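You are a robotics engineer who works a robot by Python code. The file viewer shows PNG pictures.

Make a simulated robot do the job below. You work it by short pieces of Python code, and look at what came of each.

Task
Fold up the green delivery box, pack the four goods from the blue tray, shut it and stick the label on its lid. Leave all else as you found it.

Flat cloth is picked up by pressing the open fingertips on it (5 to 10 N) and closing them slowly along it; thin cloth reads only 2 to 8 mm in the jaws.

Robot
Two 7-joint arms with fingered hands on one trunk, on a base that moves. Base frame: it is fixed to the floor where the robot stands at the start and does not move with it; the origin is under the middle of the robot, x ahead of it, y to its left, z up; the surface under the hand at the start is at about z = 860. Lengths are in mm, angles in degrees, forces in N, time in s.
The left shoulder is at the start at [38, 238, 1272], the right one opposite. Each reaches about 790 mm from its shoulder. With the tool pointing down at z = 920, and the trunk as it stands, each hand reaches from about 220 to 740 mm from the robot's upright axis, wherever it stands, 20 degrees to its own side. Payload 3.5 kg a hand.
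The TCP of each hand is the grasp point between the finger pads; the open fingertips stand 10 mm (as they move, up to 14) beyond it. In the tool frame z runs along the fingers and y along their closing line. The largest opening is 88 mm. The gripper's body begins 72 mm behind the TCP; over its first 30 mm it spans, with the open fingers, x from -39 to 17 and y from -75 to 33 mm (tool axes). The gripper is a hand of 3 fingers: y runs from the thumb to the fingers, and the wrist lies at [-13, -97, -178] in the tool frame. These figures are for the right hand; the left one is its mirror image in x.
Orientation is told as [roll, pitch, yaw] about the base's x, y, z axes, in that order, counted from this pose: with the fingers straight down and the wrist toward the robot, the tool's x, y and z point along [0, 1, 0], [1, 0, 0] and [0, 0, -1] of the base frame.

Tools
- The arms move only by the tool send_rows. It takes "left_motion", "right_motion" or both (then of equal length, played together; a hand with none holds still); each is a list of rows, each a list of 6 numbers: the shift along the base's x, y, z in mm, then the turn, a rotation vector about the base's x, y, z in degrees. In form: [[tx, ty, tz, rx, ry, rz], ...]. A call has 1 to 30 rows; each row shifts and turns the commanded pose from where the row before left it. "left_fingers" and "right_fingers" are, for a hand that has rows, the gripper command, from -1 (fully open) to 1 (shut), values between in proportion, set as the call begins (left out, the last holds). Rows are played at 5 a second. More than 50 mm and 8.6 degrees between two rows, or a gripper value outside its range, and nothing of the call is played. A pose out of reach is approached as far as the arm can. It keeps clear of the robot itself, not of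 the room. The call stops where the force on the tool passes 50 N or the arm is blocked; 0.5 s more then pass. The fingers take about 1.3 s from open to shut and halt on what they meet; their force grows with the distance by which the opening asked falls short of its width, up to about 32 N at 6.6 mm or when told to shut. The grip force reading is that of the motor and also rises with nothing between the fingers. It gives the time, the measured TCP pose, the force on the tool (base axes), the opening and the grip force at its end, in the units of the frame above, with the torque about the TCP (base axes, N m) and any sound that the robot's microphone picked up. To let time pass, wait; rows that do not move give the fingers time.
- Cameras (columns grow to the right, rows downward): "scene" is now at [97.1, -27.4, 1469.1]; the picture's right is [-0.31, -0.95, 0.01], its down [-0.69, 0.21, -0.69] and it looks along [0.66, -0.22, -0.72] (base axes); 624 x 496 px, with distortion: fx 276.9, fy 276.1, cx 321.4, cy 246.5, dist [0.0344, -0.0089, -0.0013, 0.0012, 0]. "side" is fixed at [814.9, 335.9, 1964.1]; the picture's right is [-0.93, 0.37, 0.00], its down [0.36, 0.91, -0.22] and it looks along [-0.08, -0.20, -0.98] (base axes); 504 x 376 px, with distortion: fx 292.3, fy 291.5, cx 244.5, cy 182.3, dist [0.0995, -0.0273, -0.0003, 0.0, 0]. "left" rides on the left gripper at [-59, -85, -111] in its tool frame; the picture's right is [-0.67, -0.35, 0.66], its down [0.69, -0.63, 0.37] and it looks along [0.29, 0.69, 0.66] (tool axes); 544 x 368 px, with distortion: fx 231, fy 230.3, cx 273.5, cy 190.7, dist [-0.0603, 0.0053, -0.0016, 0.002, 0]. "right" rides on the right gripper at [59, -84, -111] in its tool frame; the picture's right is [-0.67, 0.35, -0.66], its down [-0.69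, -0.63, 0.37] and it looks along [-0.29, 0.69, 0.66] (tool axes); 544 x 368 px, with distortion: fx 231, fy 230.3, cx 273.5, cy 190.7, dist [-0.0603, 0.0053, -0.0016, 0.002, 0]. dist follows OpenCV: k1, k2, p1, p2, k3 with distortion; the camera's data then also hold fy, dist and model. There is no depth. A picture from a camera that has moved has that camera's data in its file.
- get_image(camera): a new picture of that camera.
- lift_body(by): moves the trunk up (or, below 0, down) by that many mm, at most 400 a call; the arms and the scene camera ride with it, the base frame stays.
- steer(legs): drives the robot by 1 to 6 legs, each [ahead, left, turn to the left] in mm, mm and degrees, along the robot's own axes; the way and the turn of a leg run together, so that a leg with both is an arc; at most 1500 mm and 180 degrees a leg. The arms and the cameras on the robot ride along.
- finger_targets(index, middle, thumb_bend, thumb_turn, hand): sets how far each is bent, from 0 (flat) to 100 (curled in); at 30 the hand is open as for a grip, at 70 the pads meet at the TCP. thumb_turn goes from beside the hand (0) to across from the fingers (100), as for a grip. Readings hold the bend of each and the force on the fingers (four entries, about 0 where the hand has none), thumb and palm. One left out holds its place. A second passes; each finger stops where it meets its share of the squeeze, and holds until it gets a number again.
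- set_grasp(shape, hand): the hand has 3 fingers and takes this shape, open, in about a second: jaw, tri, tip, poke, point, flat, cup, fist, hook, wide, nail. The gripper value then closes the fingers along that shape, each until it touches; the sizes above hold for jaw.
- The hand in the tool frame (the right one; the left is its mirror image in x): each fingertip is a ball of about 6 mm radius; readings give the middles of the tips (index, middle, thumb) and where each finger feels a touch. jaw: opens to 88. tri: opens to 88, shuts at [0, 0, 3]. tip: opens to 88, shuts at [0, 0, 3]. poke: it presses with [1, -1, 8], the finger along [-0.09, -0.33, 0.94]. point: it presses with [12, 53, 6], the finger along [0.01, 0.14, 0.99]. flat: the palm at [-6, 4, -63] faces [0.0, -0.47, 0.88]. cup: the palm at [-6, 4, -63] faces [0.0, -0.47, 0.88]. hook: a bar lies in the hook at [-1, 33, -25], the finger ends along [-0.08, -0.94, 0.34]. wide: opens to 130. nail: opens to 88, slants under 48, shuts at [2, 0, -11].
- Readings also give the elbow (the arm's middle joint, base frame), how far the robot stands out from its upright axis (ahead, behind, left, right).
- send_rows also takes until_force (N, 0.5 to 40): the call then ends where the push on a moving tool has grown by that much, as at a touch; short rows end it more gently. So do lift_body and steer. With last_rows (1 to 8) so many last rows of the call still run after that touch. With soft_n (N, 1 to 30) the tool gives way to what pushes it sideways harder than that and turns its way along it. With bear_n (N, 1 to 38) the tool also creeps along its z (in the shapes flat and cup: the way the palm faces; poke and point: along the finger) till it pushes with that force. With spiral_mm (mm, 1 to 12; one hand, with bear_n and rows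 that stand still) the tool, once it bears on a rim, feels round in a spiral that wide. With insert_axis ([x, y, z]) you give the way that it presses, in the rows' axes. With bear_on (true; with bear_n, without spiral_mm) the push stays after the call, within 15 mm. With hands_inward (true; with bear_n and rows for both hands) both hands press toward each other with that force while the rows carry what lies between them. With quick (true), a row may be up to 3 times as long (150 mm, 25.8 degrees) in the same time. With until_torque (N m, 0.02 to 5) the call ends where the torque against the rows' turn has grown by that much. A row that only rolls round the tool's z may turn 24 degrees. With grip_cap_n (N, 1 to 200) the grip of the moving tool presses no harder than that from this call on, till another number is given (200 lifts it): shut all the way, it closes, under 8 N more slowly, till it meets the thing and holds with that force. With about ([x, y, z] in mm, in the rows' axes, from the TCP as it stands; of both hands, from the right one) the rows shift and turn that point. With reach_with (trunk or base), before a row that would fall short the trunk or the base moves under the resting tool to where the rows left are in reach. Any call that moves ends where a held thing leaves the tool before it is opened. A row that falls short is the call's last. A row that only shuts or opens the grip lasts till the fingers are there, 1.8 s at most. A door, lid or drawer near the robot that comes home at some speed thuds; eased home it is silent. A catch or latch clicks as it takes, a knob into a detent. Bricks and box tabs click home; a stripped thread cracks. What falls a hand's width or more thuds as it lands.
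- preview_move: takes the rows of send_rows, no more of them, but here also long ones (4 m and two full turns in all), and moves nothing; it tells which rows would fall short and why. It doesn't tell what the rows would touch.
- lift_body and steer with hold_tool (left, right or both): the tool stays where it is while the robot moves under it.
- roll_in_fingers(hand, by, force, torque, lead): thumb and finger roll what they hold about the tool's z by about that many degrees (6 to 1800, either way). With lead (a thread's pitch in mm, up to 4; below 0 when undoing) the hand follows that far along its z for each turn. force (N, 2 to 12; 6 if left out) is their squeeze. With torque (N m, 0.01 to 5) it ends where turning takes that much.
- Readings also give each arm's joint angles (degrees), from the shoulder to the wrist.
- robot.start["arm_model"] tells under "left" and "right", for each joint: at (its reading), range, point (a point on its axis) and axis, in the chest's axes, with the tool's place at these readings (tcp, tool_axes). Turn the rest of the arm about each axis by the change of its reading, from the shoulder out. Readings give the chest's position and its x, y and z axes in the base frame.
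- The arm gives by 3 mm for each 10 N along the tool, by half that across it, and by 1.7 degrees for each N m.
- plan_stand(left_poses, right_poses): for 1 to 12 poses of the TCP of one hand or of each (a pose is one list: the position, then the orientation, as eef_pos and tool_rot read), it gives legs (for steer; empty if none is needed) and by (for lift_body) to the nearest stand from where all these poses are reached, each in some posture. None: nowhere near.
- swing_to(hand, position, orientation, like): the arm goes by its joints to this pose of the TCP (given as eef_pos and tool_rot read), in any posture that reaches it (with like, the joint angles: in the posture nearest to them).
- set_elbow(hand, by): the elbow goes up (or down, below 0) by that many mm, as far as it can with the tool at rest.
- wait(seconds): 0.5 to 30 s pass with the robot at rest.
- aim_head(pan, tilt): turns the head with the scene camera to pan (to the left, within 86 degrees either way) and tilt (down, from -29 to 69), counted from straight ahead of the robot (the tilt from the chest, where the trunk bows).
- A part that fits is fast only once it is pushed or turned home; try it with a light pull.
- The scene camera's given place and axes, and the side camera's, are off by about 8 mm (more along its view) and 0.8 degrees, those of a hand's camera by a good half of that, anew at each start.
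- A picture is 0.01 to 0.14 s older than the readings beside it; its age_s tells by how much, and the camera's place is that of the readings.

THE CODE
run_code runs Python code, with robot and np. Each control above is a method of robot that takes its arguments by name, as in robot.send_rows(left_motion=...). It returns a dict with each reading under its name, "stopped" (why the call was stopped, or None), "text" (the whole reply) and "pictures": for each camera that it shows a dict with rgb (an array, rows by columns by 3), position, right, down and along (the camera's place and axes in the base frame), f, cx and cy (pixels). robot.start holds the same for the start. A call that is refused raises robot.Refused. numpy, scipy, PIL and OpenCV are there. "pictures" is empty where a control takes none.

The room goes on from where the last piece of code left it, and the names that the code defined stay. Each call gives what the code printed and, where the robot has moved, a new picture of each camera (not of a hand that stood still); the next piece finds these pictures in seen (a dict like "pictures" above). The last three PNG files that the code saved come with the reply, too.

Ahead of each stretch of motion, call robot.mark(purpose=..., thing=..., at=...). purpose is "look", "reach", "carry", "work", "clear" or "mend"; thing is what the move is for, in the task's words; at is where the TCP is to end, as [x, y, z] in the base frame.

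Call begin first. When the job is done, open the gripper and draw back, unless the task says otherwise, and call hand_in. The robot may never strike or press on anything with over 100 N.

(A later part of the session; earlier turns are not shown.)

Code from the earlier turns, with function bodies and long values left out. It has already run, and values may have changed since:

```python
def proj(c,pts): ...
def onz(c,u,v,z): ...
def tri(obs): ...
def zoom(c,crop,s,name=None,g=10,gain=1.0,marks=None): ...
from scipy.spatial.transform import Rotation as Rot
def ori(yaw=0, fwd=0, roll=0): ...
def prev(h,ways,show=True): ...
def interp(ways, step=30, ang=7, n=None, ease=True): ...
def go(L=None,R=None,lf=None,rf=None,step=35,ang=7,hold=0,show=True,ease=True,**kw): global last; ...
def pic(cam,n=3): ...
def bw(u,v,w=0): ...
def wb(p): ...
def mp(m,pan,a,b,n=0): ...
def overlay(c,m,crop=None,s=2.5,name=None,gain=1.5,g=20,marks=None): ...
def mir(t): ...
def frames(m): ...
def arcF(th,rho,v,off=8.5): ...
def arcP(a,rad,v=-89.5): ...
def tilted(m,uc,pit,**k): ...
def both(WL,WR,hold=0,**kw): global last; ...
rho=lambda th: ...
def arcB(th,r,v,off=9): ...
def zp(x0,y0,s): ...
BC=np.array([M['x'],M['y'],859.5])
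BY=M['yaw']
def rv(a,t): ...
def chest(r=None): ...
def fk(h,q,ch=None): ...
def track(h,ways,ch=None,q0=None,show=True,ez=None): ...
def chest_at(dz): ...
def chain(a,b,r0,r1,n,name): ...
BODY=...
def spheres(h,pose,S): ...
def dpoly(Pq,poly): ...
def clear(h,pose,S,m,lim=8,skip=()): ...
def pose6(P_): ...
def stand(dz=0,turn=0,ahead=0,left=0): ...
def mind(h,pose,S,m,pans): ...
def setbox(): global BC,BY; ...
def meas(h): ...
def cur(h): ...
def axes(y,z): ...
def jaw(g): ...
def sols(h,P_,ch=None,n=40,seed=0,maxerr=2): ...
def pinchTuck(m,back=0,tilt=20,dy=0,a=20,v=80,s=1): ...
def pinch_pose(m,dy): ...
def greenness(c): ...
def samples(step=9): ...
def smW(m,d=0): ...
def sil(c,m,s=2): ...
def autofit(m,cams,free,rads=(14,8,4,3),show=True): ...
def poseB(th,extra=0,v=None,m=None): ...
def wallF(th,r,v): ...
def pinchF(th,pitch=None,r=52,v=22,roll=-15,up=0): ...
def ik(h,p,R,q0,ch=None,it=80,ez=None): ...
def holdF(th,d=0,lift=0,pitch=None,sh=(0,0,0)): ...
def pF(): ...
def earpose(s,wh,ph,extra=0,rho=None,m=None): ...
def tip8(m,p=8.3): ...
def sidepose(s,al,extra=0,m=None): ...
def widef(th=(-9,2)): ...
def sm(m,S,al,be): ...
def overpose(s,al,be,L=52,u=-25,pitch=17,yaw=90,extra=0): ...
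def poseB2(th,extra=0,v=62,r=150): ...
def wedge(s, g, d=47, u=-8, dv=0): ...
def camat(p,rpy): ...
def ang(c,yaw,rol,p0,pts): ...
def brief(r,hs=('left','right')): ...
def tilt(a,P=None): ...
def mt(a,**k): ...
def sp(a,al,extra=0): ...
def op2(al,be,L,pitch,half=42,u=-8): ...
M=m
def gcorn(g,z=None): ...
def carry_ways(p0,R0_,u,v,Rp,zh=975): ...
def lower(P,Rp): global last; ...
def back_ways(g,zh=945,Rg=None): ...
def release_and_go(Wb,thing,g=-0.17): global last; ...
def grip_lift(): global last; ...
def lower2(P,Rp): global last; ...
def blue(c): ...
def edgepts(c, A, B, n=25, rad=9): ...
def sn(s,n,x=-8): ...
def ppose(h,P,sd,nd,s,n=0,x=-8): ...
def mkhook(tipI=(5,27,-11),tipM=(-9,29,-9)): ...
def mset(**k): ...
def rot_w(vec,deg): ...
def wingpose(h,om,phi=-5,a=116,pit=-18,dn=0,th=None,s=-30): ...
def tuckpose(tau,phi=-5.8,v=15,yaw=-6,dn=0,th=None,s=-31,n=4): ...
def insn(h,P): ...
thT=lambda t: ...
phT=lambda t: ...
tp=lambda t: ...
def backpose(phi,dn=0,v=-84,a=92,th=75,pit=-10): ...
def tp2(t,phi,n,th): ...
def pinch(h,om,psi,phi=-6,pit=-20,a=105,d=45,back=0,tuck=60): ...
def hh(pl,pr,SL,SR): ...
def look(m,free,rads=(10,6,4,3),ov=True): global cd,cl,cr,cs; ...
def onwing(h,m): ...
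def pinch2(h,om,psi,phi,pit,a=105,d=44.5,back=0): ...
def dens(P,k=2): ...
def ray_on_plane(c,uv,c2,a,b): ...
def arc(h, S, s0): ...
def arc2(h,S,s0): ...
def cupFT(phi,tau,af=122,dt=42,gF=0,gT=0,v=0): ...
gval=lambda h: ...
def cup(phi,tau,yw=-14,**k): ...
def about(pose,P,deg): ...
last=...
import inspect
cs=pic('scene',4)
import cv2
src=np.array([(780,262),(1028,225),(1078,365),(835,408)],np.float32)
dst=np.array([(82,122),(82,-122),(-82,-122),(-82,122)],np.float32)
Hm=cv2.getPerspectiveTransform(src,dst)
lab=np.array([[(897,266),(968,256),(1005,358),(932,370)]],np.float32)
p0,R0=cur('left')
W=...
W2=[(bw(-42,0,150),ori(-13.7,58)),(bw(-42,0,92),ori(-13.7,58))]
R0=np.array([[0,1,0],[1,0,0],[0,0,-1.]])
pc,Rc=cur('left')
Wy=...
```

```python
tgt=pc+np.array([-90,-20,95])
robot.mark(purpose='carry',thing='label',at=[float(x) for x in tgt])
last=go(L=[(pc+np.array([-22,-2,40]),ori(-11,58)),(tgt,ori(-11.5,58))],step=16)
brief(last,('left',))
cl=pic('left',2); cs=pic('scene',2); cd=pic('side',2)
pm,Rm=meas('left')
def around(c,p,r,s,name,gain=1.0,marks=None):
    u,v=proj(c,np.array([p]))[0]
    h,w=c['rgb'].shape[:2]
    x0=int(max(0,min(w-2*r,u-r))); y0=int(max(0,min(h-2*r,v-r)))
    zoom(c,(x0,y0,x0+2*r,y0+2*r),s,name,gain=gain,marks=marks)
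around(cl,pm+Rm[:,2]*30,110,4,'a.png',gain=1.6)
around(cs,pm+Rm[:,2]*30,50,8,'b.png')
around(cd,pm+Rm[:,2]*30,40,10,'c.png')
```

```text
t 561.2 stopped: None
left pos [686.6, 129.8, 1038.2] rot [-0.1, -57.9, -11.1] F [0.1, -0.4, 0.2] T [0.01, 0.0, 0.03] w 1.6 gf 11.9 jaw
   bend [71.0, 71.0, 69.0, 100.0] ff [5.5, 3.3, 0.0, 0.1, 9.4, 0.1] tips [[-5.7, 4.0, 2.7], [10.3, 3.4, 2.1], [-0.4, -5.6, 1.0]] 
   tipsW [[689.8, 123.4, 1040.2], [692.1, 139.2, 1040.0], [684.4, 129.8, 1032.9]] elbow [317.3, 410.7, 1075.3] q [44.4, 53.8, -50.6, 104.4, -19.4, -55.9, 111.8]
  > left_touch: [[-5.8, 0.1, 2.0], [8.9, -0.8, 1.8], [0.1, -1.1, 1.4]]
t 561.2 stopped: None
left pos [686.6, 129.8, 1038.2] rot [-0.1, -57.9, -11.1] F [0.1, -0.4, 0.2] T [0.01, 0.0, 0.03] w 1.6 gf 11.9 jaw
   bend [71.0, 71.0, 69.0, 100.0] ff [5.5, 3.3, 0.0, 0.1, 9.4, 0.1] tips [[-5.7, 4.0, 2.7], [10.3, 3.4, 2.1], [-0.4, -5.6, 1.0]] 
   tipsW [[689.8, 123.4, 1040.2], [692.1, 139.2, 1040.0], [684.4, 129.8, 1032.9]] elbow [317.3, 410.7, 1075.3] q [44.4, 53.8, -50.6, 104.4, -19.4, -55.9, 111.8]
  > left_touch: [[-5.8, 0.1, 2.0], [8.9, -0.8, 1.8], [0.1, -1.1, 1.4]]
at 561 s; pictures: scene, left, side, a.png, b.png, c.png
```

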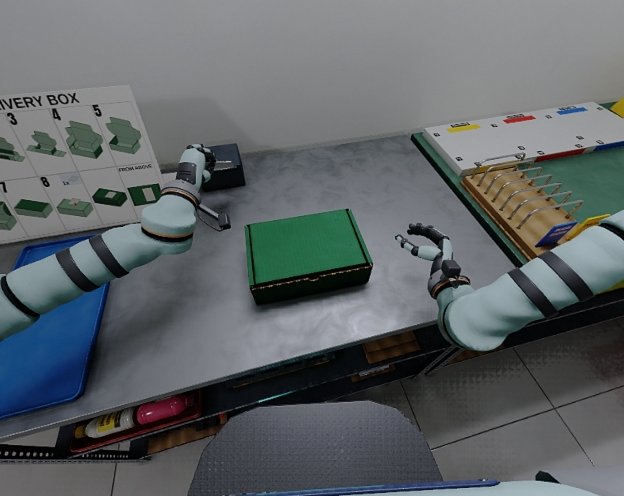

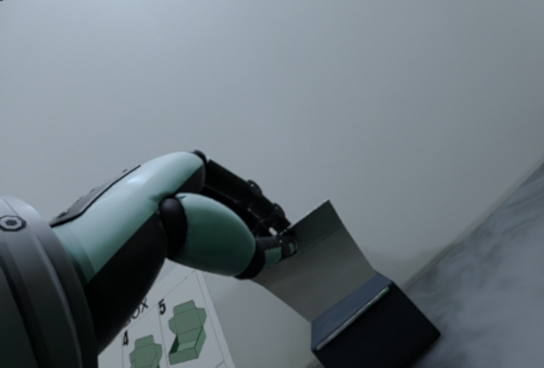

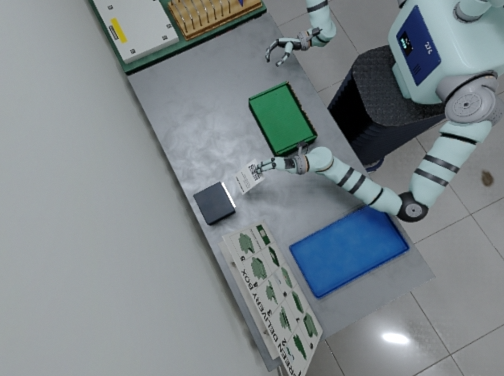

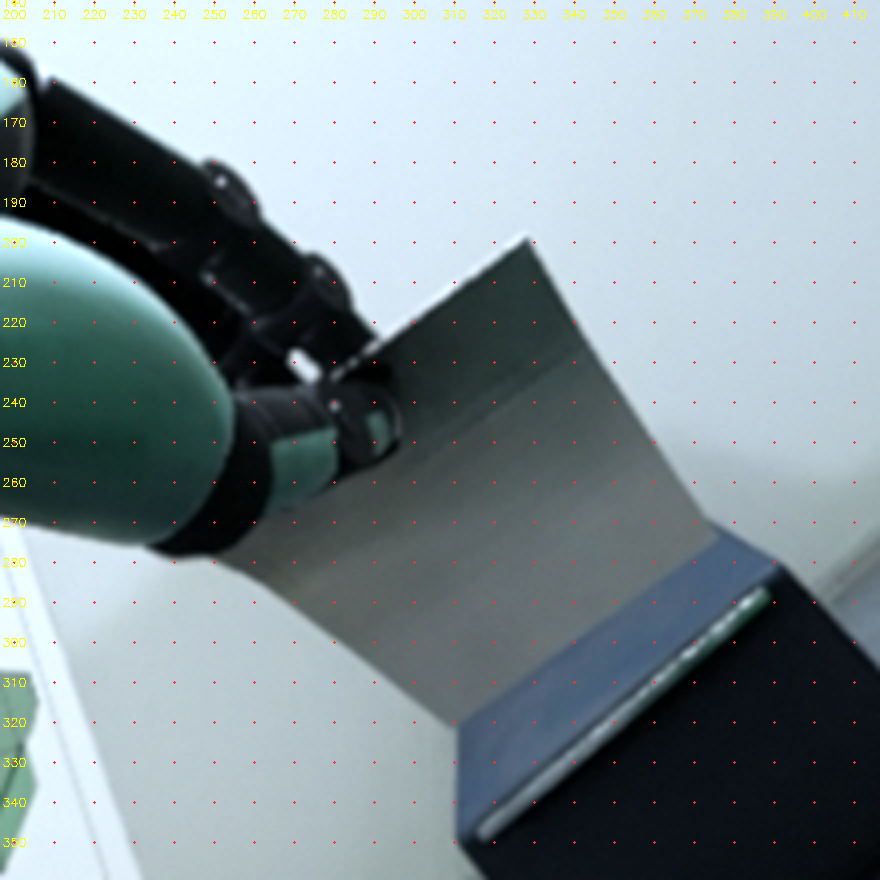

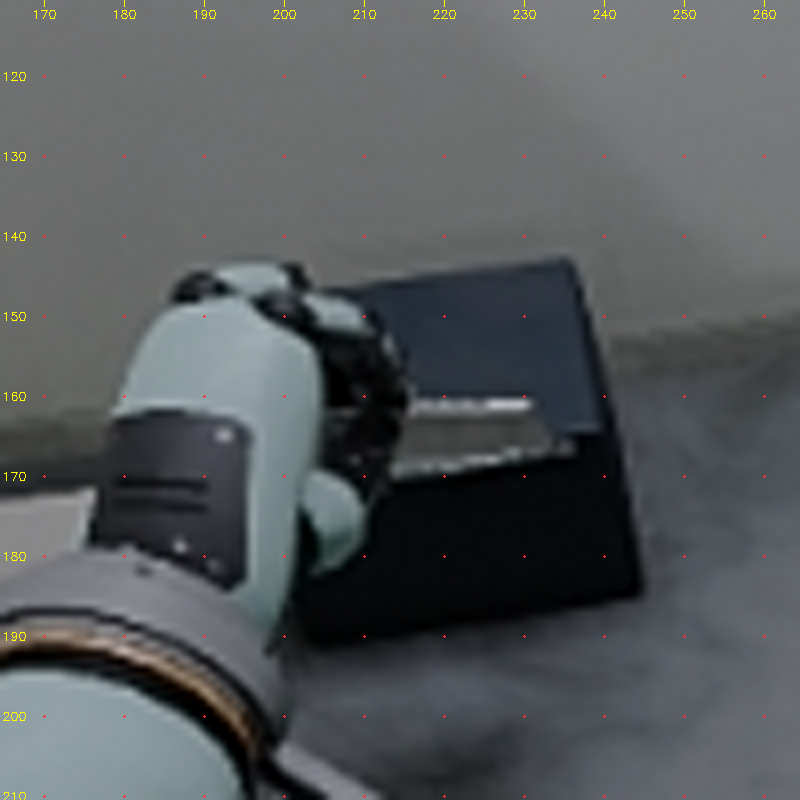

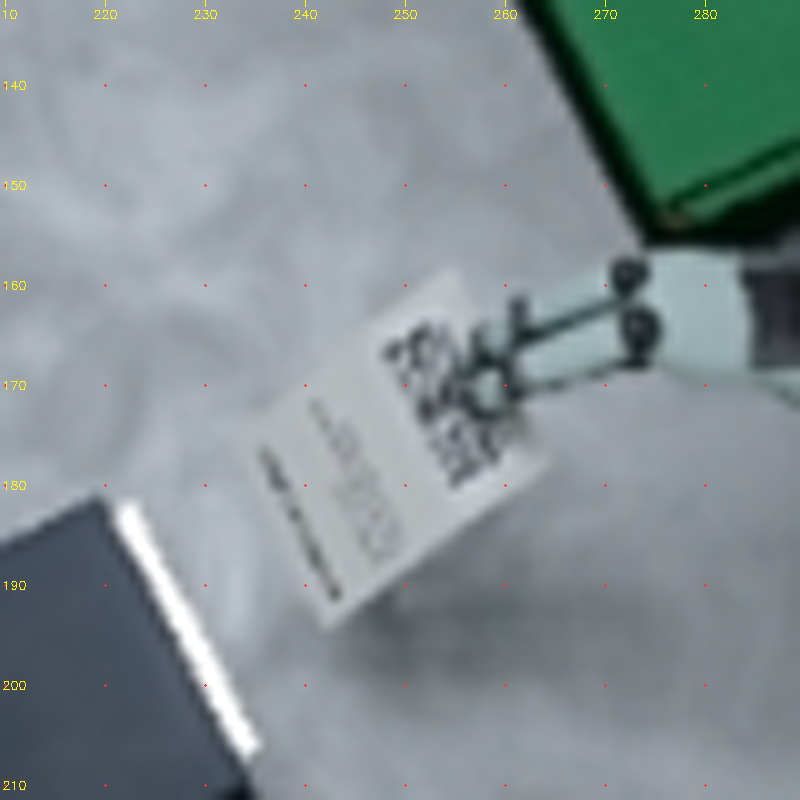

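```python
np.set_printoptions(precision=1,suppress=True)
print(tri([(cl,328.5,199.5),(cd,255,158),(cs,230.7,160.5)]))
print(tri([(cl,377,273),(cd,233,175),(cs,233.5,166.5)]))
print(tri([(cl,311,321),(cd,242.3,194.3)]))
print(onz(cd,264.7,177.5,1041), onz(cd,255,158,1041), onz(cd,233,175,965), onz(cd,242.3,194.3,965))
print(pm, proj(cd,np.array([pm])), proj(cs,np.array([pm])), proj(cl,np.array([pm])))
```

```text
(array([ 682.7,   89.1, 1038.9]), [np.float64(1.3567412034928314), np.float64(1.513963674283823), np.float64(2.416684573509953)])
(array([766.1,  99.9, 965.6]), [np.float64(0.8388670688956238), np.float64(0.7601821294094526), np.float64(1.385396084015716)])
(array([762.3, 174.9, 969.4]), [np.float64(1.0918262587945413), np.float64(1.0918262587944123)])
[ 677.9  163.4 1041. ] [ 681.9   90.6 1041. ] [766.2  98.9 965. ] [761.7 175.2 965. ]
[ 686.6  129.8 1038.2] [[258.2 169.4]] [[210.7 162.1]] [[281.3 241.2]]
at 561 s; pictures: none, as the robot has not moved
```

```python
pr_,Rr_=cur('right')
print(np.round(Rr_,2))
np.set_printoptions(precision=2,suppress=True)
print(Rr_)
def Rzy(head,down,spin):
    # tool z along heading 'head' (deg from base x, ccw), 'down' below horizontal; spin 0: fingers on top, thumb below
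    z=np.array([np.cos(np.radians(head))*np.cos(np.radians(down)),np.sin(np.radians(head))*np.cos(np.radians(down)),-np.sin(np.radians(down))])
    y=np.array([np.cos(np.radians(head))*np.sin(np.radians(down)),np.sin(np.radians(head))*np.sin(np.radians(down)),np.cos(np.radians(down))])
    x=np.cross(y,z)
    Rm_=np.array([x,y,z]).T
    return Rm_@Rot.from_euler('z',spin,degrees=True).as_matrix()
print(Rzy(-11,32,0))
z=Rr_[:,2]; hd=np.degrees(np.arctan2(z[1],z[0])); dn=np.degrees(-np.arcsin(z[2]))
Q=Rzy(hd,dn,0).T@Rr_; print(hd,dn,np.degrees(np.arctan2(Q[1,0],Q[0,0])))
import io,contextlib
def trk(h,ways):
    b=io.StringIO()
    with contextlib.redirect_stdout(b): r=track(h,ways)
    return b.getvalue().strip().split('\n')
for hd_ in (30,60,90):
  for dn_ in (45,65,85):
    for sp in (-110,-80,-50,-20,0):
        Rt=Rzy(hd_,dn_,sp)
        tg=bw(48,-15,88)
        mid=( (pr_+tg)/2+np.array([0,0,50]), (Rot.from_matrix(Rr_)*Rot.from_rotvec((Rot.from_matrix(Rr_).inv()*Rot.from_matrix(Rt)).as_rotvec()*0.5)).as_matrix())
        o=trk('right',[(pr_,Rr_),mid,(tg,Rt)])
        print(hd_,dn_,sp,o[-1])
```

```text
[[ 0.2  0.5  0.8]
 [ 0.  -0.8  0.6]
 [ 1.  -0.1 -0.2]]
[[ 0.19  0.54  0.82]
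 [ 0.01 -0.83  0.55]
 [ 0.98 -0.1  -0.16]]
[[ 0.19  0.52  0.83]
 [ 0.98 -0.1  -0.16]
 [ 0.    0.85 -0.53]]
34.03554415321368 9.454243243219832 95.67736329904064
30 45 -110 [560 -62 948] q [ 45 -11  10  84 162 138  -8] err 0 0.0 elb [ 261 -183  986] wr [ 523 -184 1105]
30 45 -80 [560 -62 948] q [ 114   29 -145   89   69   46  -37] err 0 0.0 elb [ 355 -286 1308] wr [ 498 -211 1070]
30 45 -50 [560 -62 948] q [ 110   30 -145   96   95   58  -45] err 0 0.0 elb [ 357 -296 1292] wr [ 461 -215 1036]
30 45 -20 [560 -62 948] q [ 108   28 -143  102  115   73  -47] err 0 0.0 elb [ 361 -291 1276] wr [ 421 -194 1012]
30 45 0 [560 -62 948] q [ 105   28 -138  106  127   82  -47] err 0 0.0 elb [ 364 -292 1262] wr [ 399 -170 1005]
30 65 -110 [560 -62 948] q [ 57  -4   2  66 161 147   0] err 0 0.0 elb [ 308 -205 1032] wr [ 574 -154 1128]
30 65 -80 [560 -62 948] q [ 116   24 -145   79   37   46   10] err 0 0.0 elb [ 356 -259 1314] wr [ 541 -186 1107]
30 65 -50 [560 -62 948] q [ 117   28 -145   91   82   37   -5] err 0 0.0 elb [ 352 -274 1322] wr [ 495 -195 1086]
30 65 -20 [560 -62 948] q [ 118   26 -145  101  127   44  -26] err 0 0.0 elb [ 351 -265 1327] wr [ 450 -178 1072]
30 65 0 [560 -62 948] q [ 118   25 -141  106  150   52  -34] err 0 0.0 elb [ 352 -260 1325] wr [ 426 -154 1068]
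30 85 -110 [560 -62 948] q [ 76  -3   1  31 162 148   2] err 0 0.0 elb [ 350 -190 1119] wr [ 629 -122 1129]
30 85 -80 [560 -62 948] q [ 113   17 -145   59    8   67   41] err 0 0.0 elb [ 364 -226 1284] wr [ 592 -156 1124]
30 85 -50 [560 -62 948] q [ 118   22 -145   78   35   36   55] err 0 0.0 elb [ 354 -244 1322] wr [ 543 -167 1120]
30 85 -20 [560 -62 948] q [ 117   30 -135   92  122    4    2] err 0 0.0 elb [ 349 -278 1330] wr [ 495 -152 1117]
30 85 0 [560 -62 948] q [ 126   20 -145   96  162   17  -15] err 1 1.6 elb [ 340 -222 1355] wr [ 473 -134 1115]
60 45 -110 [560 -62 948] q [ 58  -2   6  60 162 156 -45] err 0 0.0 elb [ 312 -218 1035] wr [ 589 -187 1105]
60 45 -80 [560 -62 948] q [ 56  -9  24  61 161 153 -23] err 0 0.0 elb [ 299 -195 1022] wr [ 581 -222 1070]
60 45 -50 [560 -62 948] q [ 103   27 -145   69   42   76  -17] err 0 0.0 elb [ 365 -292 1250] wr [ 550 -244 1036]
60 45 -20 [560 -62 948] q [ 103   29 -145   81   67   71  -12] err 0 0.0 elb [ 362 -306 1253] wr [ 506 -246 1012]
60 45 0 [560 -62 948] q [ 103   31 -143   89   84   68  -11] err 0 0.0 elb [ 360 -314 1257] wr [ 474 -236 1005]
60 65 -110 [560 -62 948] q [ 70   1  -6  42 162 158 -38] err 0 0.0 elb [ 343 -210 1093] wr [ 618 -135 1128]
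60 65 -80 [560 -62 948] q [ 63  -4  12  52 161 153 -10] err 0 0.0 elb [ 324 -205 1056] wr [ 605 -179 1107]
60 65 -50 [560 -62 948] q [ 110   24 -145   67   29   66   11] err 0 0.0 elb [ 364 -267 1278] wr [ 570 -209 1086]
60 65 -20 [560 -62 948] q [ 112   28 -145   82   61   49   14] err 0 0.0 elb [ 358 -285 1297] wr [ 523 -218 1072]
60 65 0 [560 -62 948] q [ 114   29 -145   91   89   42    7] err 0 0.0 elb [ 354 -288 1308] wr [ 490 -209 1068]
60 85 -110 [560 -62 948] q [ 86  -8  23  16 121 157 -41] err 12 3.7 elb [ 354 -157 1163] wr [ 629  -80 1135]
60 85 -80 [560 -62 948] q [ 79  -3   5  25 162 146   1] err 0 0.0 elb [ 354 -188 1134] wr [ 635 -128 1124]
60 85 -50 [560 -62 948] q [ 111   17 -145   56    8   71   39] err 0 0.0 elb [ 366 -229 1276] wr [ 598 -162 1120]
60 85 -20 [560 -62 948] q [ 117   22 -145   76   34   40   55] err 0 0.0 elb [ 356 -248 1316] wr [ 549 -173 1117]
60 85 0 [560 -62 948] q [ 121   24 -145   86   62   22   53] err 0 0.0 elb [ 349 -247 1336] wr [ 515 -165 1116]
90 45 -110 [560 -62 948] q [ 83  -3  37  13 121 159 -91] err 4 1.2 elb [ 361 -195 1155] wr [ 641 -154 1108]
90 45 -80 [560 -62 948] q [ 82  -2  56  13 118 159 -65] err 13 3.9 elb [ 360 -211 1143] wr [ 640 -187 1082]
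90 45 -50 [560 -62 948] q [  82    8 -119    6  -30  133  -20] err 10 1.5 elb [ 354 -222 1117] wr [ 631 -223 1044]
90 45 -20 [560 -62 948] q [  90   19 -139   37   18  104    5] err 0 0.0 elb [ 365 -274 1167] wr [ 605 -249 1012]
90 45 0 [560 -62 948] q [  95   24 -142   55   37   89   16] err 0 0.0 elb [ 366 -293 1201] wr [ 573 -256 1005]
90 65 -110 [560 -62 948] q [ 86  -6  21  14 121 160 -80] err 9 2.7 elb [ 357 -166 1167] wr [ 633  -94 1132]
90 65 -80 [560 -62 948] q [ 85  -5  41  14 121 157 -51] err 13 3.6 elb [ 360 -186 1159] wr [ 640 -138 1116]
90 65 -50 [560 -62 948] q [ 81  -1  38  13 149 144 -14] err 1 0.3 elb [ 361 -211 1145] wr [ 641 -185 1087]
90 65 -20 [560 -62 948] q [ 102   19 -145   49   18   87   20] err 0 0.0 elb [ 370 -257 1232] wr [ 605 -216 1072]
90 65 0 [560 -62 948] q [ 106   24 -145   64   35   69   30] err 0 0.0 elb [ 366 -274 1261] wr [ 573 -225 1068]
90 85 -110 [560 -62 948] q [ 88  -8 -10  12 134 162 -72] err 14 5.7 elb [ 349 -138 1172] wr [ 616  -38 1135]
90 85 -80 [560 -62 948] q [ 88  -8  32  10 118 153 -38] err 13 4.8 elb [ 357 -162 1175] wr [ 631  -86 1133]
90 85 -50 [560 -62 948] q [ 87  -3  37   8 140 137   0] err 4 0.6 elb [ 363 -186 1175] wr [ 639 -128 1122]
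90 85 -20 [560 -62 948] q [ 109   16 -145   52    6   76   40] err 0 0.0 elb [ 367 -227 1265] wr [ 606 -164 1117]
90 85 0 [560 -62 948] q [ 114   20 -145   67   21   54   53] err 0 0.0 elb [ 361 -243 1298] wr [ 573 -174 1116]
at 561 s; pictures: none, as the robot has not moved
```

```python
def halfR(A,B,t=0.5): return (Rot.from_matrix(A)*Rot.from_rotvec((Rot.from_matrix(A).inv()*Rot.from_matrix(B)).as_rotvec()*t)).as_matrix()
for hd_ in (35,55,75):
  for dn_ in (35,50,65):
    for sp in (90,65,40,15):
        Rt=Rzy(hd_,dn_,sp)
        tg=bw(48,-15,88)
        mid=( (pr_+tg)/2+np.array([0,0,50]), halfR(Rr_,Rt))
        o=trk('right',[(pr_,Rr_),mid,(tg,Rt)])
        print(hd_,dn_,sp,int(np.degrees(np.linalg.norm(Rot.from_matrix(Rt@Rr_.T).as_rotvec()))),o[-1])
print([ (j['range']) for j in robot.start['arm_model']['right']['joints']] if 'joints' in robot.start['arm_model']['right'] else robot.start['arm_model']['right'].keys())
```

```text
35 35 90 26 [560 -62 948] q [  86   30 -102  107  162  102  -26] err 0 0.0 elb [ 358 -321 1178] wr [ 380  -70 1039]
35 35 65 40 [560 -62 948] q [  95   27 -120  107  150  102  -26] err 0 0.0 elb [ 366 -295 1213] wr [ 369  -95 1007]
35 35 40 61 [560 -62 948] q [  96   27 -128  106  133  100  -36] err 0 0.0 elb [ 366 -298 1215] wr [ 372 -129  982]
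35 35 15 84 [560 -62 948] q [  97   28 -134  103  118   95  -44] err 0 0.0 elb [ 364 -304 1221] wr [ 388 -167  970]
35 50 90 41 [560 -62 948] q [ 73  29 -79 103 162 112 -63] err 0 0.0 elb [ 340 -331 1116] wr [ 403  -54 1076]
35 50 65 50 [560 -62 948] q [ 85  33 -99 108 162  96 -55] err 0 0.0 elb [ 353 -337 1179] wr [ 387  -83 1050]
35 50 40 68 [560 -62 948] q [ 105   28 -128  109  156   84  -37] err 0 0.0 elb [ 364 -288 1263] wr [ 385 -121 1031]
35 50 15 89 [560 -62 948] q [ 107   29 -136  107  138   76  -39] err 0 0.0 elb [ 362 -292 1274] wr [ 399 -159 1021]
35 65 90 55 [560 -62 948] q [ 71  23 -69  96 162 125 -88] err 0 0.0 elb [ 342 -304 1102] wr [ 434  -32 1103]
35 65 65 63 [560 -62 948] q [ 68  29 -71 103 162 107 -97] err 0 0.0 elb [ 330 -340 1096] wr [ 413  -65 1087]
35 65 40 77 [560 -62 948] q [  55   32  -61  107  162   86 -118] err 0 0.0 elb [ 292 -367 1050] wr [ 408 -105 1074]
35 65 15 95 [560 -62 948] q [ 117   26 -138  107  158   54  -34] err 0 0.0 elb [ 353 -264 1320] wr [ 420 -145 1068]
55 35 90 34 [560 -62 948] q [  84   41 -102  110  162   73  -23] err 0 0.0 elb [ 338 -374 1183] wr [ 393 -132 1039]
55 35 65 49 [560 -62 948] q [  98   34 -127  107  139   77  -10] err 0 0.0 elb [ 358 -327 1237] wr [ 392 -159 1007]
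55 35 40 70 [560 -62 948] q [  98   33 -134  101  117   79  -15] err 0 0.0 elb [ 359 -326 1230] wr [ 407 -190  982]
55 35 15 93 [560 -62 948] q [  97   32 -139   94   97   80  -20] err 0 0.0 elb [ 359 -324 1227] wr [ 434 -219  970]
55 50 90 47 [560 -62 948] q [ 50  28 -54 107 162  92 -92] err 0 0.0 elb [ 277 -357 1024] wr [ 410 -108 1076]
55 50 65 60 [560 -62 948] q [ 107   32 -128  108  162   65  -18] err 0 0.0 elb [ 357 -307 1280] wr [ 404 -141 1050]
55 50 40 78 [560 -62 948] q [ 107   32 -135  105  137   63  -18] err 0 0.0 elb [ 357 -311 1278] wr [ 416 -177 1031]
55 50 15 99 [560 -62 948] q [ 107   32 -141   99  111   61  -15] err 0 0.0 elb [ 357 -311 1276] wr [ 442 -209 1021]
55 65 90 60 [560 -62 948] q [  58   24  -55  101  162  109 -108] err 0 0.0 elb [ 307 -330 1048] wr [ 431  -77 1103]
55 65 65 71 [560 -62 948] q [ 121   22 -145  107  162   51    3] err 9 9.6 elb [ 350 -239 1332] wr [ 420 -153 1067]
55 65 40 88 [560 -62 948] q [ 116   29 -138  105  159   46  -22] err 0 0.0 elb [ 352 -277 1321] wr [ 431 -154 1074]
55 65 15 107 [560 -62 948] q [ 115   30 -142  100  124   41  -10] err 0 0.0 elb [ 352 -289 1316] wr [ 456 -188 1068]
75 35 90 50 [560 -62 948] q [ 101   39 -126  104  148   45   15] err 0 0.0 elb [ 348 -348 1262] wr [ 427 -185 1039]
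75 35 65 64 [560 -62 948] q [  99   37 -132   99  117   56   15] err 0 0.0 elb [ 351 -345 1246] wr [ 435 -210 1007]
75 35 40 83 [560 -62 948] q [  98   34 -137   90   91   68   12] err 0 0.0 elb [ 356 -334 1231] wr [ 460 -235  982]
75 35 15 104 [560 -62 948] q [  95   31 -140   77   69   79    5] err 0 0.0 elb [ 360 -323 1213] wr [ 496 -253  970]
75 50 90 59 [560 -62 948] q [ 120   24 -144  104  162   41   24] err 0 0.0 elb [ 349 -247 1334] wr [ 435 -157 1076]
75 50 65 73 [560 -62 948] q [ 108   36 -134  102  138   43    3] err 0 0.0 elb [ 351 -325 1287] wr [ 441 -190 1050]
75 50 40 91 [560 -62 948] q [ 106   35 -138   95  103   49   11] err 0 0.0 elb [ 354 -324 1275] wr [ 464 -220 1031]
75 50 15 112 [560 -62 948] q [ 105   31 -143   84   75   61   12] err 0 0.0 elb [ 360 -310 1263] wr [ 499 -241 1021]
75 65 90 70 [560 -62 948] q [ 122   24 -145  101  162   30   22] err 6 10.7 elb [ 347 -248 1341] wr [ 453 -161 1088]
75 65 65 83 [560 -62 948] q [ 117   29 -138  102  162   33   -9] err 0 0.0 elb [ 349 -279 1328] wr [ 449 -159 1087]
75 65 40 101 [560 -62 948] q [ 113   33 -138   97  120   30    6] err 0 0.0 elb [ 350 -307 1308] wr [ 471 -193 1074]
75 65 15 120 [560 -62 948] q [ 113   29 -145   87   77   44   23] err 0 0.0 elb [ 356 -289 1302] wr [ 506 -216 1068]
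dict_keys(['at', 'range', 'point', 'axis', 'slides', 'tcp', 'tool_axes'])
at 561 s; pictures: none, as the robot has not moved
```

```python
np.set_printoptions(precision=1,suppress=True)
RL=ori(-13,58)
PL=(bw(-42,-11.5,99),RL)
SS=BODY+jaw(0)
def sph(h,pose,S):
    out=[]
    for c,r,n in S:
        c=np.array(c,float).copy()
        if h=='left': c[0]*=-1
        out.append((pose[0]+pose[1]@c,r,n))
    return out
for c,r,n in sph('left',PL,jaw(0)): print(n,wb(c),r, round(wb(c)[2]-r,1))
for hd_,dn_,sp in [(65,50,55),(70,55,50),(75,55,55),(75,50,65),(80,55,50)]:
    RR=Rzy(hd_,dn_,sp)
    for u in (5,58):
        PR=(bw(u,-14,88),RR)
        A=sph('left',PL,SS); B=sph('right',PR,SS)
        d=min((np.linalg.norm(a[0]-b[0])-a[1]-b[1],a[2],b[2]) for a in A for b in B)
        low=sorted([(round(float(wb(c)[2]-r),1),n) for c,r,n in B])[:5]
        print(hd_,dn_,sp,u,d,low)
    print(trk('right',[(pr_,Rr_),(bw(15,-95,135),RR),(bw(5,-14,88),RR),(bw(58,-14,88),RR)])[1:])
```

```text
index [-41.3 -16.9  97.7] 6.5 91.2
index [-45.6 -16.3 107.5] 7.0 100.5
index [-49.9 -15.8 117.3] 7.5 109.8
index [-54.2 -15.3 127.1] 8.0 119.1
index [-54.2 -15.3 127.1] 8.0 119.1
index [-65.  -12.8 130.8] 8.333333333333334 122.5
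index [-75.9 -10.4 134.5] 8.666666666666666 125.9
index [-86.7  -8.  138.2] 9.0 129.2
middle [-37.1  -3.6  97.4] 6.5 90.9
middle [-40.4  -2.3 107.5] 7.0 100.5
middle [-43.7  -1.  117.6] 7.5 110.1
middle [-46.9   0.3 127.7] 8.0 119.7
middle [-46.9   0.3 127.7] 8.0 119.7
middle [-57.7   3.8 131.6] 8.333333333333334 123.2
middle [-68.5   7.3 135.5] 8.666666666666666 126.8
middle [-79.3  10.7 139.4] 9.0 130.4
thumb [-40.4 -12.   97.9] 6.5 91.4
thumb [-49.5  -9.3  98.5] 7.0 91.5
thumb [-58.7  -6.7  99.1] 7.5 91.6
thumb [-67.8  -4.   99.7] 8.0 91.7
thumb [-77.   -1.4 100.3] 8.5 91.8
thumb [-86.2   1.2 100.9] 9.0 91.9
thumb [-86.2   1.2 100.9] 10.0 90.9
thumb [-100.5    5.4  105.4] 11.333333333333334 94.1
thumb [-114.8    9.5  109.9] 12.666666666666666 97.2
thumb [-129.1   13.6  114.4] 14.0 100.4
65 50 55 5 (np.float64(9.942478537999701), 'index', 'thumb') [(74.5, 'middle'), (80.0, 'thumb'), (82.2, 'index'), (82.6, 'middle'), (84.2, 'thumb')]
65 50 55 58 (np.float64(14.210203598443819), 'palm', 'cam') [(74.5, 'middle'), (80.0, 'thumb'), (82.2, 'index'), (82.6, 'middle'), (84.2, 'thumb')]
['[ 532 -144  994] q [ 115   50 -142  117  129   51   -2] err 0 0.0 elb [ 310 -382 1335] wr [ 397 -262 1088]', '[517 -63 948] q [ 110   34 -138  114  138   64  -11] err 0 0.0 elb [ 352 -313 1295] wr [ 382 -182 1041]', '[570 -60 948] q [ 108   32 -136  102  140   52   -4] err 0 0.0 elb [ 356 -308 1286] wr [ 435 -179 1041]']
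70 55 50 5 (np.float64(14.435858269543818), 'index', 'thumb') [(75.1, 'middle'), (79.9, 'thumb'), (81.6, 'index'), (83.7, 'middle'), (84.6, 'thumb')]
70 55 50 58 (np.float64(22.436716134708057), 'palm', 'cam') [(75.1, 'middle'), (79.9, 'thumb'), (81.6, 'index'), (83.7, 'middle'), (84.6, 'thumb')]
['[ 532 -144  994] q [ 117   50 -144  113  120   42    5] err 0 0.0 elb [ 308 -379 1344] wr [ 415 -272 1099]', '[517 -63 948] q [ 113   33 -141  112  133   55   -7] err 0 0.0 elb [ 350 -307 1310] wr [ 400 -192 1052]', '[570 -60 948] q [ 110   32 -138   99  131   44    2] err 0 0.0 elb [ 354 -304 1296] wr [ 453 -189 1052]']
75 55 55 5 (np.float64(16.283816812537275), 'index', 'thumb') [(74.8, 'middle'), (79.9, 'thumb'), (81.8, 'index'), (83.2, 'middle'), (84.7, 'thumb')]
75 55 55 58 (np.float64(30.217529967291824), 'index', 'cam') [(74.8, 'middle'), (79.9, 'thumb'), (81.8, 'index'), (83.2, 'middle'), (84.7, 'thumb')]
['[ 532 -144  994] q [ 117   51 -143  112  117   38   11] err 0 0.0 elb [ 306 -383 1343] wr [ 422 -276 1102]', '[517 -63 948] q [ 113   34 -141  111  131   51   -2] err 0 0.0 elb [ 348 -310 1312] wr [ 407 -195 1055]', '[570 -60 948] q [ 110   33 -138   98  129   40    8] err 0 0.0 elb [ 354 -307 1296] wr [ 460 -192 1055]']
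75 50 65 5 (np.float64(14.174375206933863), 'index', 'thumb') [(74.0, 'middle'), (80.0, 'thumb'), (81.5, 'middle'), (82.5, 'index'), (84.7, 'thumb')]
75 50 65 58 (np.float64(32.612379106324994), 'palm', 'cam') [(74.0, 'middle'), (80.0, 'thumb'), (81.5, 'middle'), (82.5, 'index'), (84.7, 'thumb')]
['[ 532 -144  994] q [ 115   52 -141  114  125   40   11] err 0 0.0 elb [ 305 -389 1336] wr [ 412 -271 1097]', '[517 -63 948] q [ 111   35 -139  112  136   54    0] err 0 0.0 elb [ 349 -316 1304] wr [ 398 -191 1050]', '[570 -60 948] q [ 109   33 -136  100  136   43    9] err 0 0.0 elb [ 354 -312 1290] wr [ 451 -188 1050]']
80 55 50 5 (np.float64(20.085201305788807), 'index', 'thumb') [(75.1, 'middle'), (79.9, 'thumb'), (81.6, 'index'), (83.7, 'middle'), (84.6, 'thumb')]
80 55 50 58 (np.float64(39.149651979248524), 'index', 'cam') [(75.1, 'middle'), (79.9, 'thumb'), (81.6, 'index'), (83.7, 'middle'), (84.6, 'thumb')]
['[ 532 -144  994] q [ 116   50 -144  107   96   38   23] err 0 0.0 elb [ 308 -384 1337] wr [ 439 -291 1099]', '[517 -63 948] q [ 111   36 -140  107  117   46    4] err 0 0.0 elb [ 347 -324 1304] wr [ 424 -210 1052]', '[570 -60 948] q [ 108   34 -136   93  110   37   18] err 0 0.0 elb [ 353 -319 1286] wr [ 477 -207 1052]']
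at 561 s; pictures: none, as the robot has not moved
```

```python
RR=Rzy(75,55,55)
pc,Rc=cur('left')
hoverL=bw(-18,-11.5,165)
robot.mark(purpose='carry',thing='label',at=[float(x) for x in hoverL])
midL=(pc+hoverL)/2+np.array([0,0,8])
last=go(L=[(midL,halfR(Rc,RL)),(hoverL,RL)],R=[(bw(-10,-150,140),halfR(Rr_,RR)),(bw(15,-100,135),RR)],rf=1,step=20,ang=6)
brief(last)
cl=pic('left',2); cs=pic('scene',2); cd=pic('side',2); cr=pic('right',2)
pm,Rm=meas('left')
around(cl,pm+Rm[:,2]*30,110,4,'a.png',gain=1.6)
around(cs,bw(0,-14,100),80,6,'b.png')
around(cd,bw(0,-14,100),50,9,'c.png')
```

```text
t 565.8 stopped: None
left pos [493.5, -61.5, 1024.4] rot [0.1, -58.1, -13.7] F [0.0, -0.5, -0.4] T [0.02, -0.02, 0.02] w 0.1 gf 11.9 jaw
   bend [71.0, 71.0, 69.0, 100.0] ff [5.2, 4.0, 0.0, 0.0, 9.2, 0.0] tips [[-4.9, 3.9, 3.4], [8.7, 3.3, 1.8], [-0.4, -5.6, 2.0]] 
   tipsW [[497.2, -67.4, 1025.9], [498.7, -53.8, 1026.3], [492.2, -61.6, 1018.6]] elbow [291.8, 274.9, 962.7] q [37.3, 21.3, -63.2, 120.9, -22.9, -93.7, 99.3]
right pos [531.5, -148.2, 994.4] rot [30.0, -19.0, 14.6] F [-0.3, -0.3, 0.3] T [-0.02, 0.0, 0.01] w 0.0 gf 16.4 jaw
   bend [73.0, 74.0, 71.0, 100.0] ff [0.0, 0.1, 0.0, 0.0, 0.0, 0.0] tips [[5.9, -2.3, 0.7], [-9.0, -4.8, 0.4], [0.0, 8.9, -1.2]] 
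   tipsW [[527.3, -143.7, 995.9], [530.5, -156.3, 988.3], [539.5, -146.7, 998.3]] elbow [287.0, -432.3, 1309.4] q [107.0, 60.5, -127.7, 112.7, 127.5, 26.0, -3.4]
  > left_touch: [[-5.7, 0.1, 3.7], [8.0, -1.2, 2.7], [0.1, -1.2, 2.5]]
t 565.8 stopped: None
left pos [493.5, -61.5, 1024.4] rot [0.1, -58.1, -13.7] F [0.0, -0.5, -0.4] T [0.02, -0.02, 0.02] w 0.1 gf 11.9 jaw
   bend [71.0, 71.0, 69.0, 100.0] ff [5.2, 4.0, 0.0, 0.0, 9.2, 0.0] tips [[-4.9, 3.9, 3.4], [8.7, 3.3, 1.8], [-0.4, -5.6, 2.0]] 
   tipsW [[497.2, -67.4, 1025.9], [498.7, -53.8, 1026.3], [492.2, -61.6, 1018.6]] elbow [291.8, 274.9, 962.7] q [37.3, 21.3, -63.2, 120.9, -22.9, -93.7, 99.3]
right pos [531.5, -148.2, 994.4] rot [30.0, -19.0, 14.6] F [-0.3, -0.3, 0.3] T [-0.02, 0.0, 0.01] w 0.0 gf 16.4 jaw
   bend [73.0, 74.0, 71.0, 100.0] ff [0.0, 0.1, 0.0, 0.0, 0.0, 0.0] tips [[5.9, -2.3, 0.7], [-9.0, -4.8, 0.4], [0.0, 8.9, -1.2]] 
   tipsW [[527.3, -143.7, 995.9], [530.5, -156.3, 988.3], [539.5, -146.7, 998.3]] elbow [287.0, -432.3, 1309.4] q [107.0, 60.5, -127.7, 112.7, 127.5, 26.0, -3.4]
  > left_touch: [[-5.7, 0.1, 3.7], [8.0, -1.2, 2.7], [0.1, -1.2, 2.5]]
at 567 s; pictures: scene, right, left, side, a.png, b.png, c.png
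```

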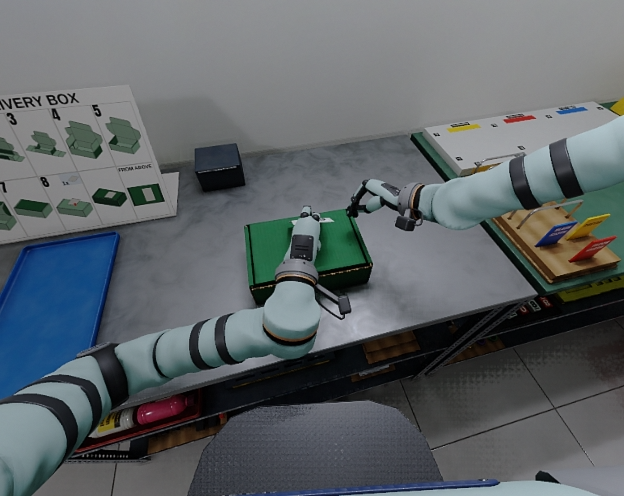

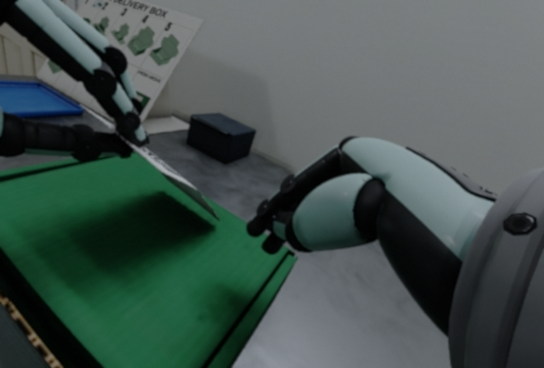

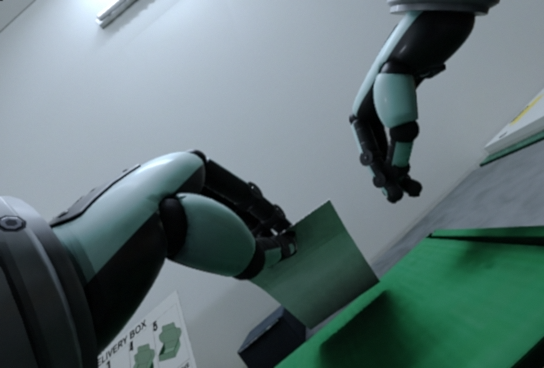

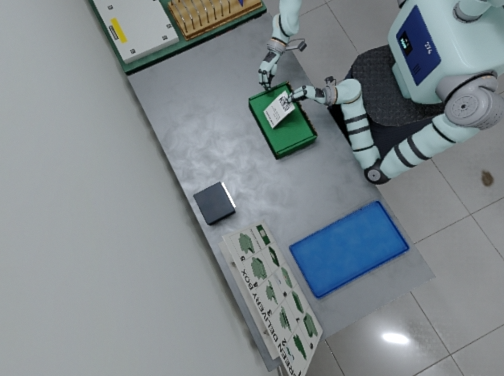

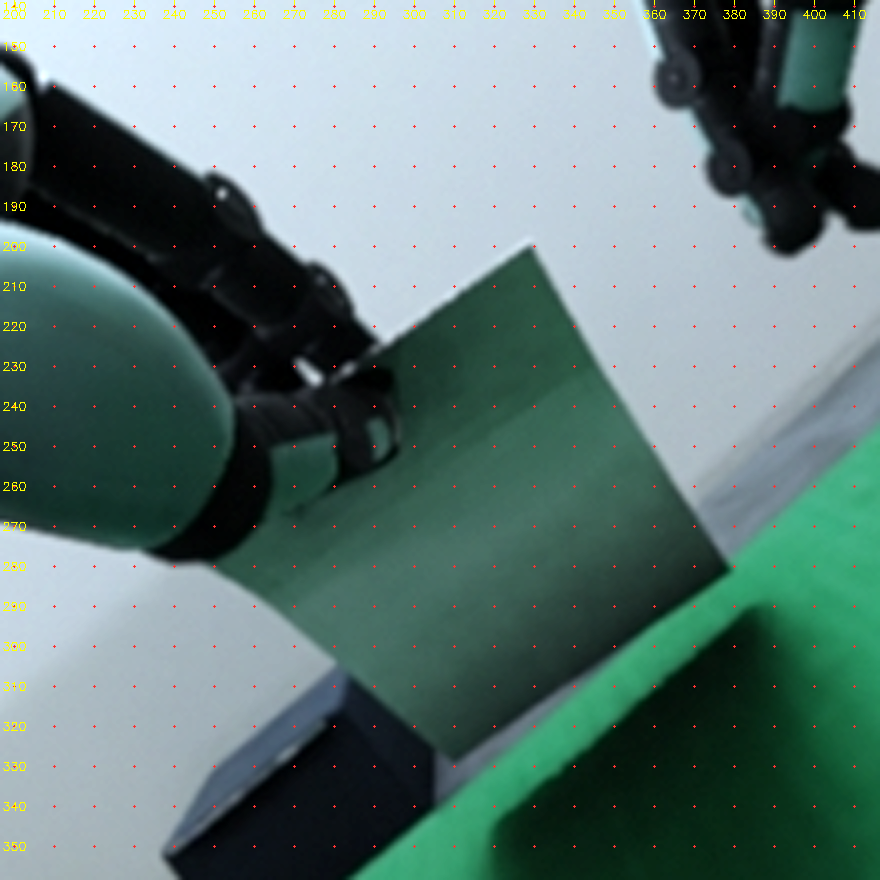

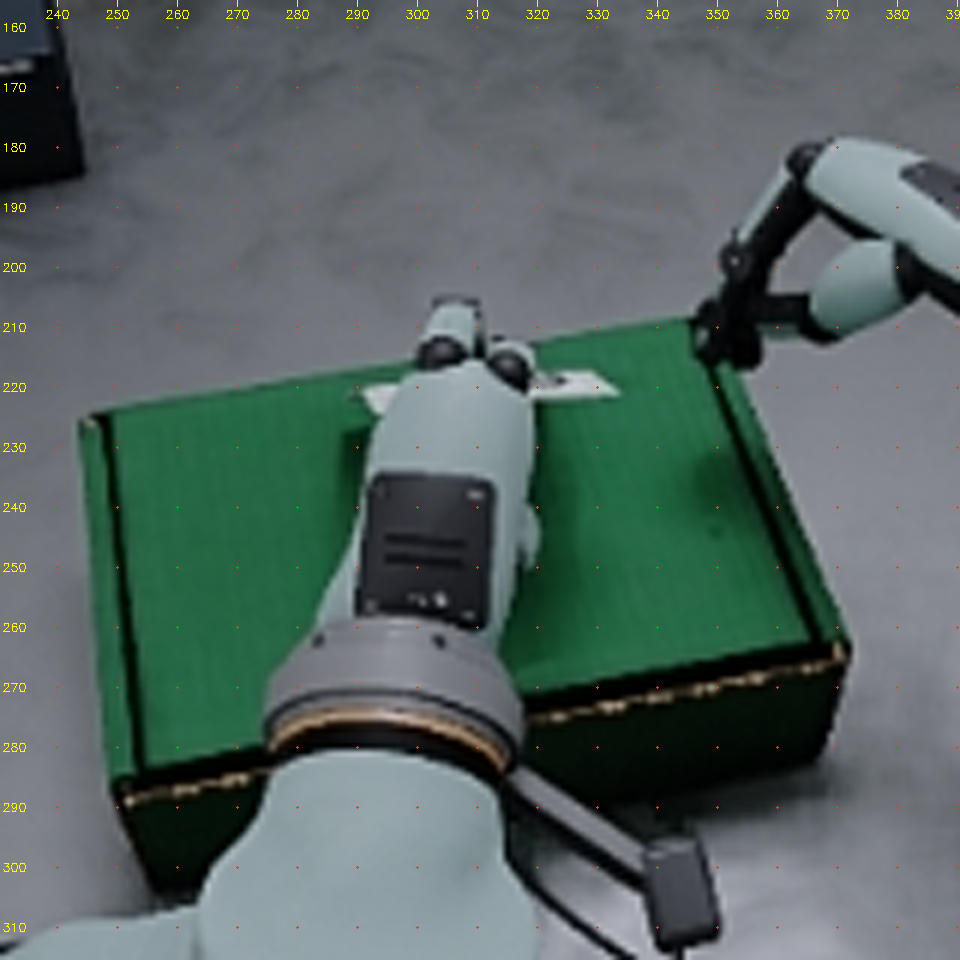

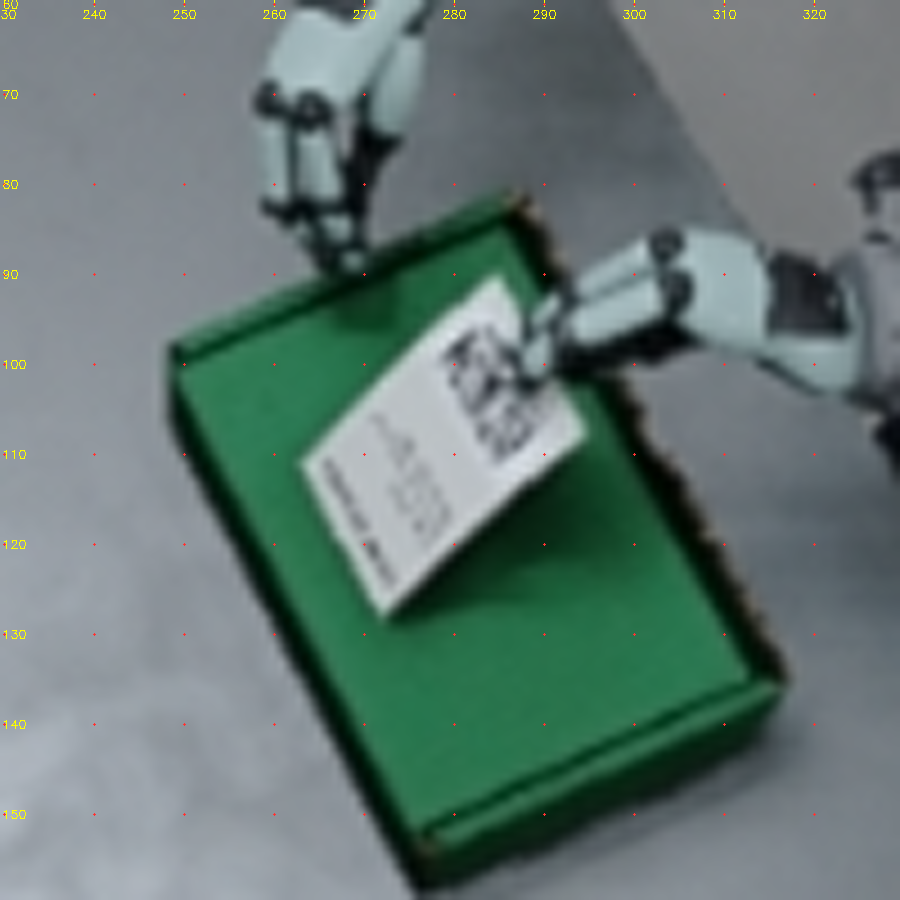

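```python
zoom(cr,(80,90,260,250),5,'a.png',gain=1.6)
a=tri([(cl,379.3,281),(cd,262.9,111),(cr,219,220)]); print(wb(a[0]),a[1])
b=tri([(cl,310,329),(cd,272.3,128.2)]); print(wb(b[0]),b[1])
c_=tri([(cl,329.5,199.5),(cd,285,90),(cs,334,221.3)]); print(wb(c_[0]),c_[1])
print(wb(onz(cd,294.8,107.7,c_[0][2])), wb(onz(cd,285,90,c_[0][2])), wb(onz(cd,262.9,111,a[0][2])), wb(onz(cd,272.3,128.2,a[0][2])))
print('box',[wb(onz(cd,u,v,940)) for u,v in [(248.5,98),(286.5,81),(317,135.5),(277,155.5)]])
print(wb(pm))
```

```text
[ 56.5 -44.8  86.2] [np.float64(0.7173021403933977), np.float64(1.4060896307650592), np.float64(1.137000735230749)]
[56.9 31.5 92.5] [np.float64(0.48888793699764915), np.float64(0.4888879369975756)]
[-25.9 -51.8 164. ] [np.float64(1.3943233349803603), np.float64(0.04294195790250217), np.float64(1.3535669213158668)]
[-27.   21.8 164. ] [-26.  -51.9 164. ] [ 56.9 -46.2  86.2] [55.1 29.9 86.2]
box [array([  81.9, -119.2,   80.5]), array([ -78.7, -119.9,   80.5]), array([-81.7, 124.2,  80.5]), array([ 84.7, 130.3,  80.5])]
[-18.8 -11.  164.9]
at 567 s; pictures: a.png
```

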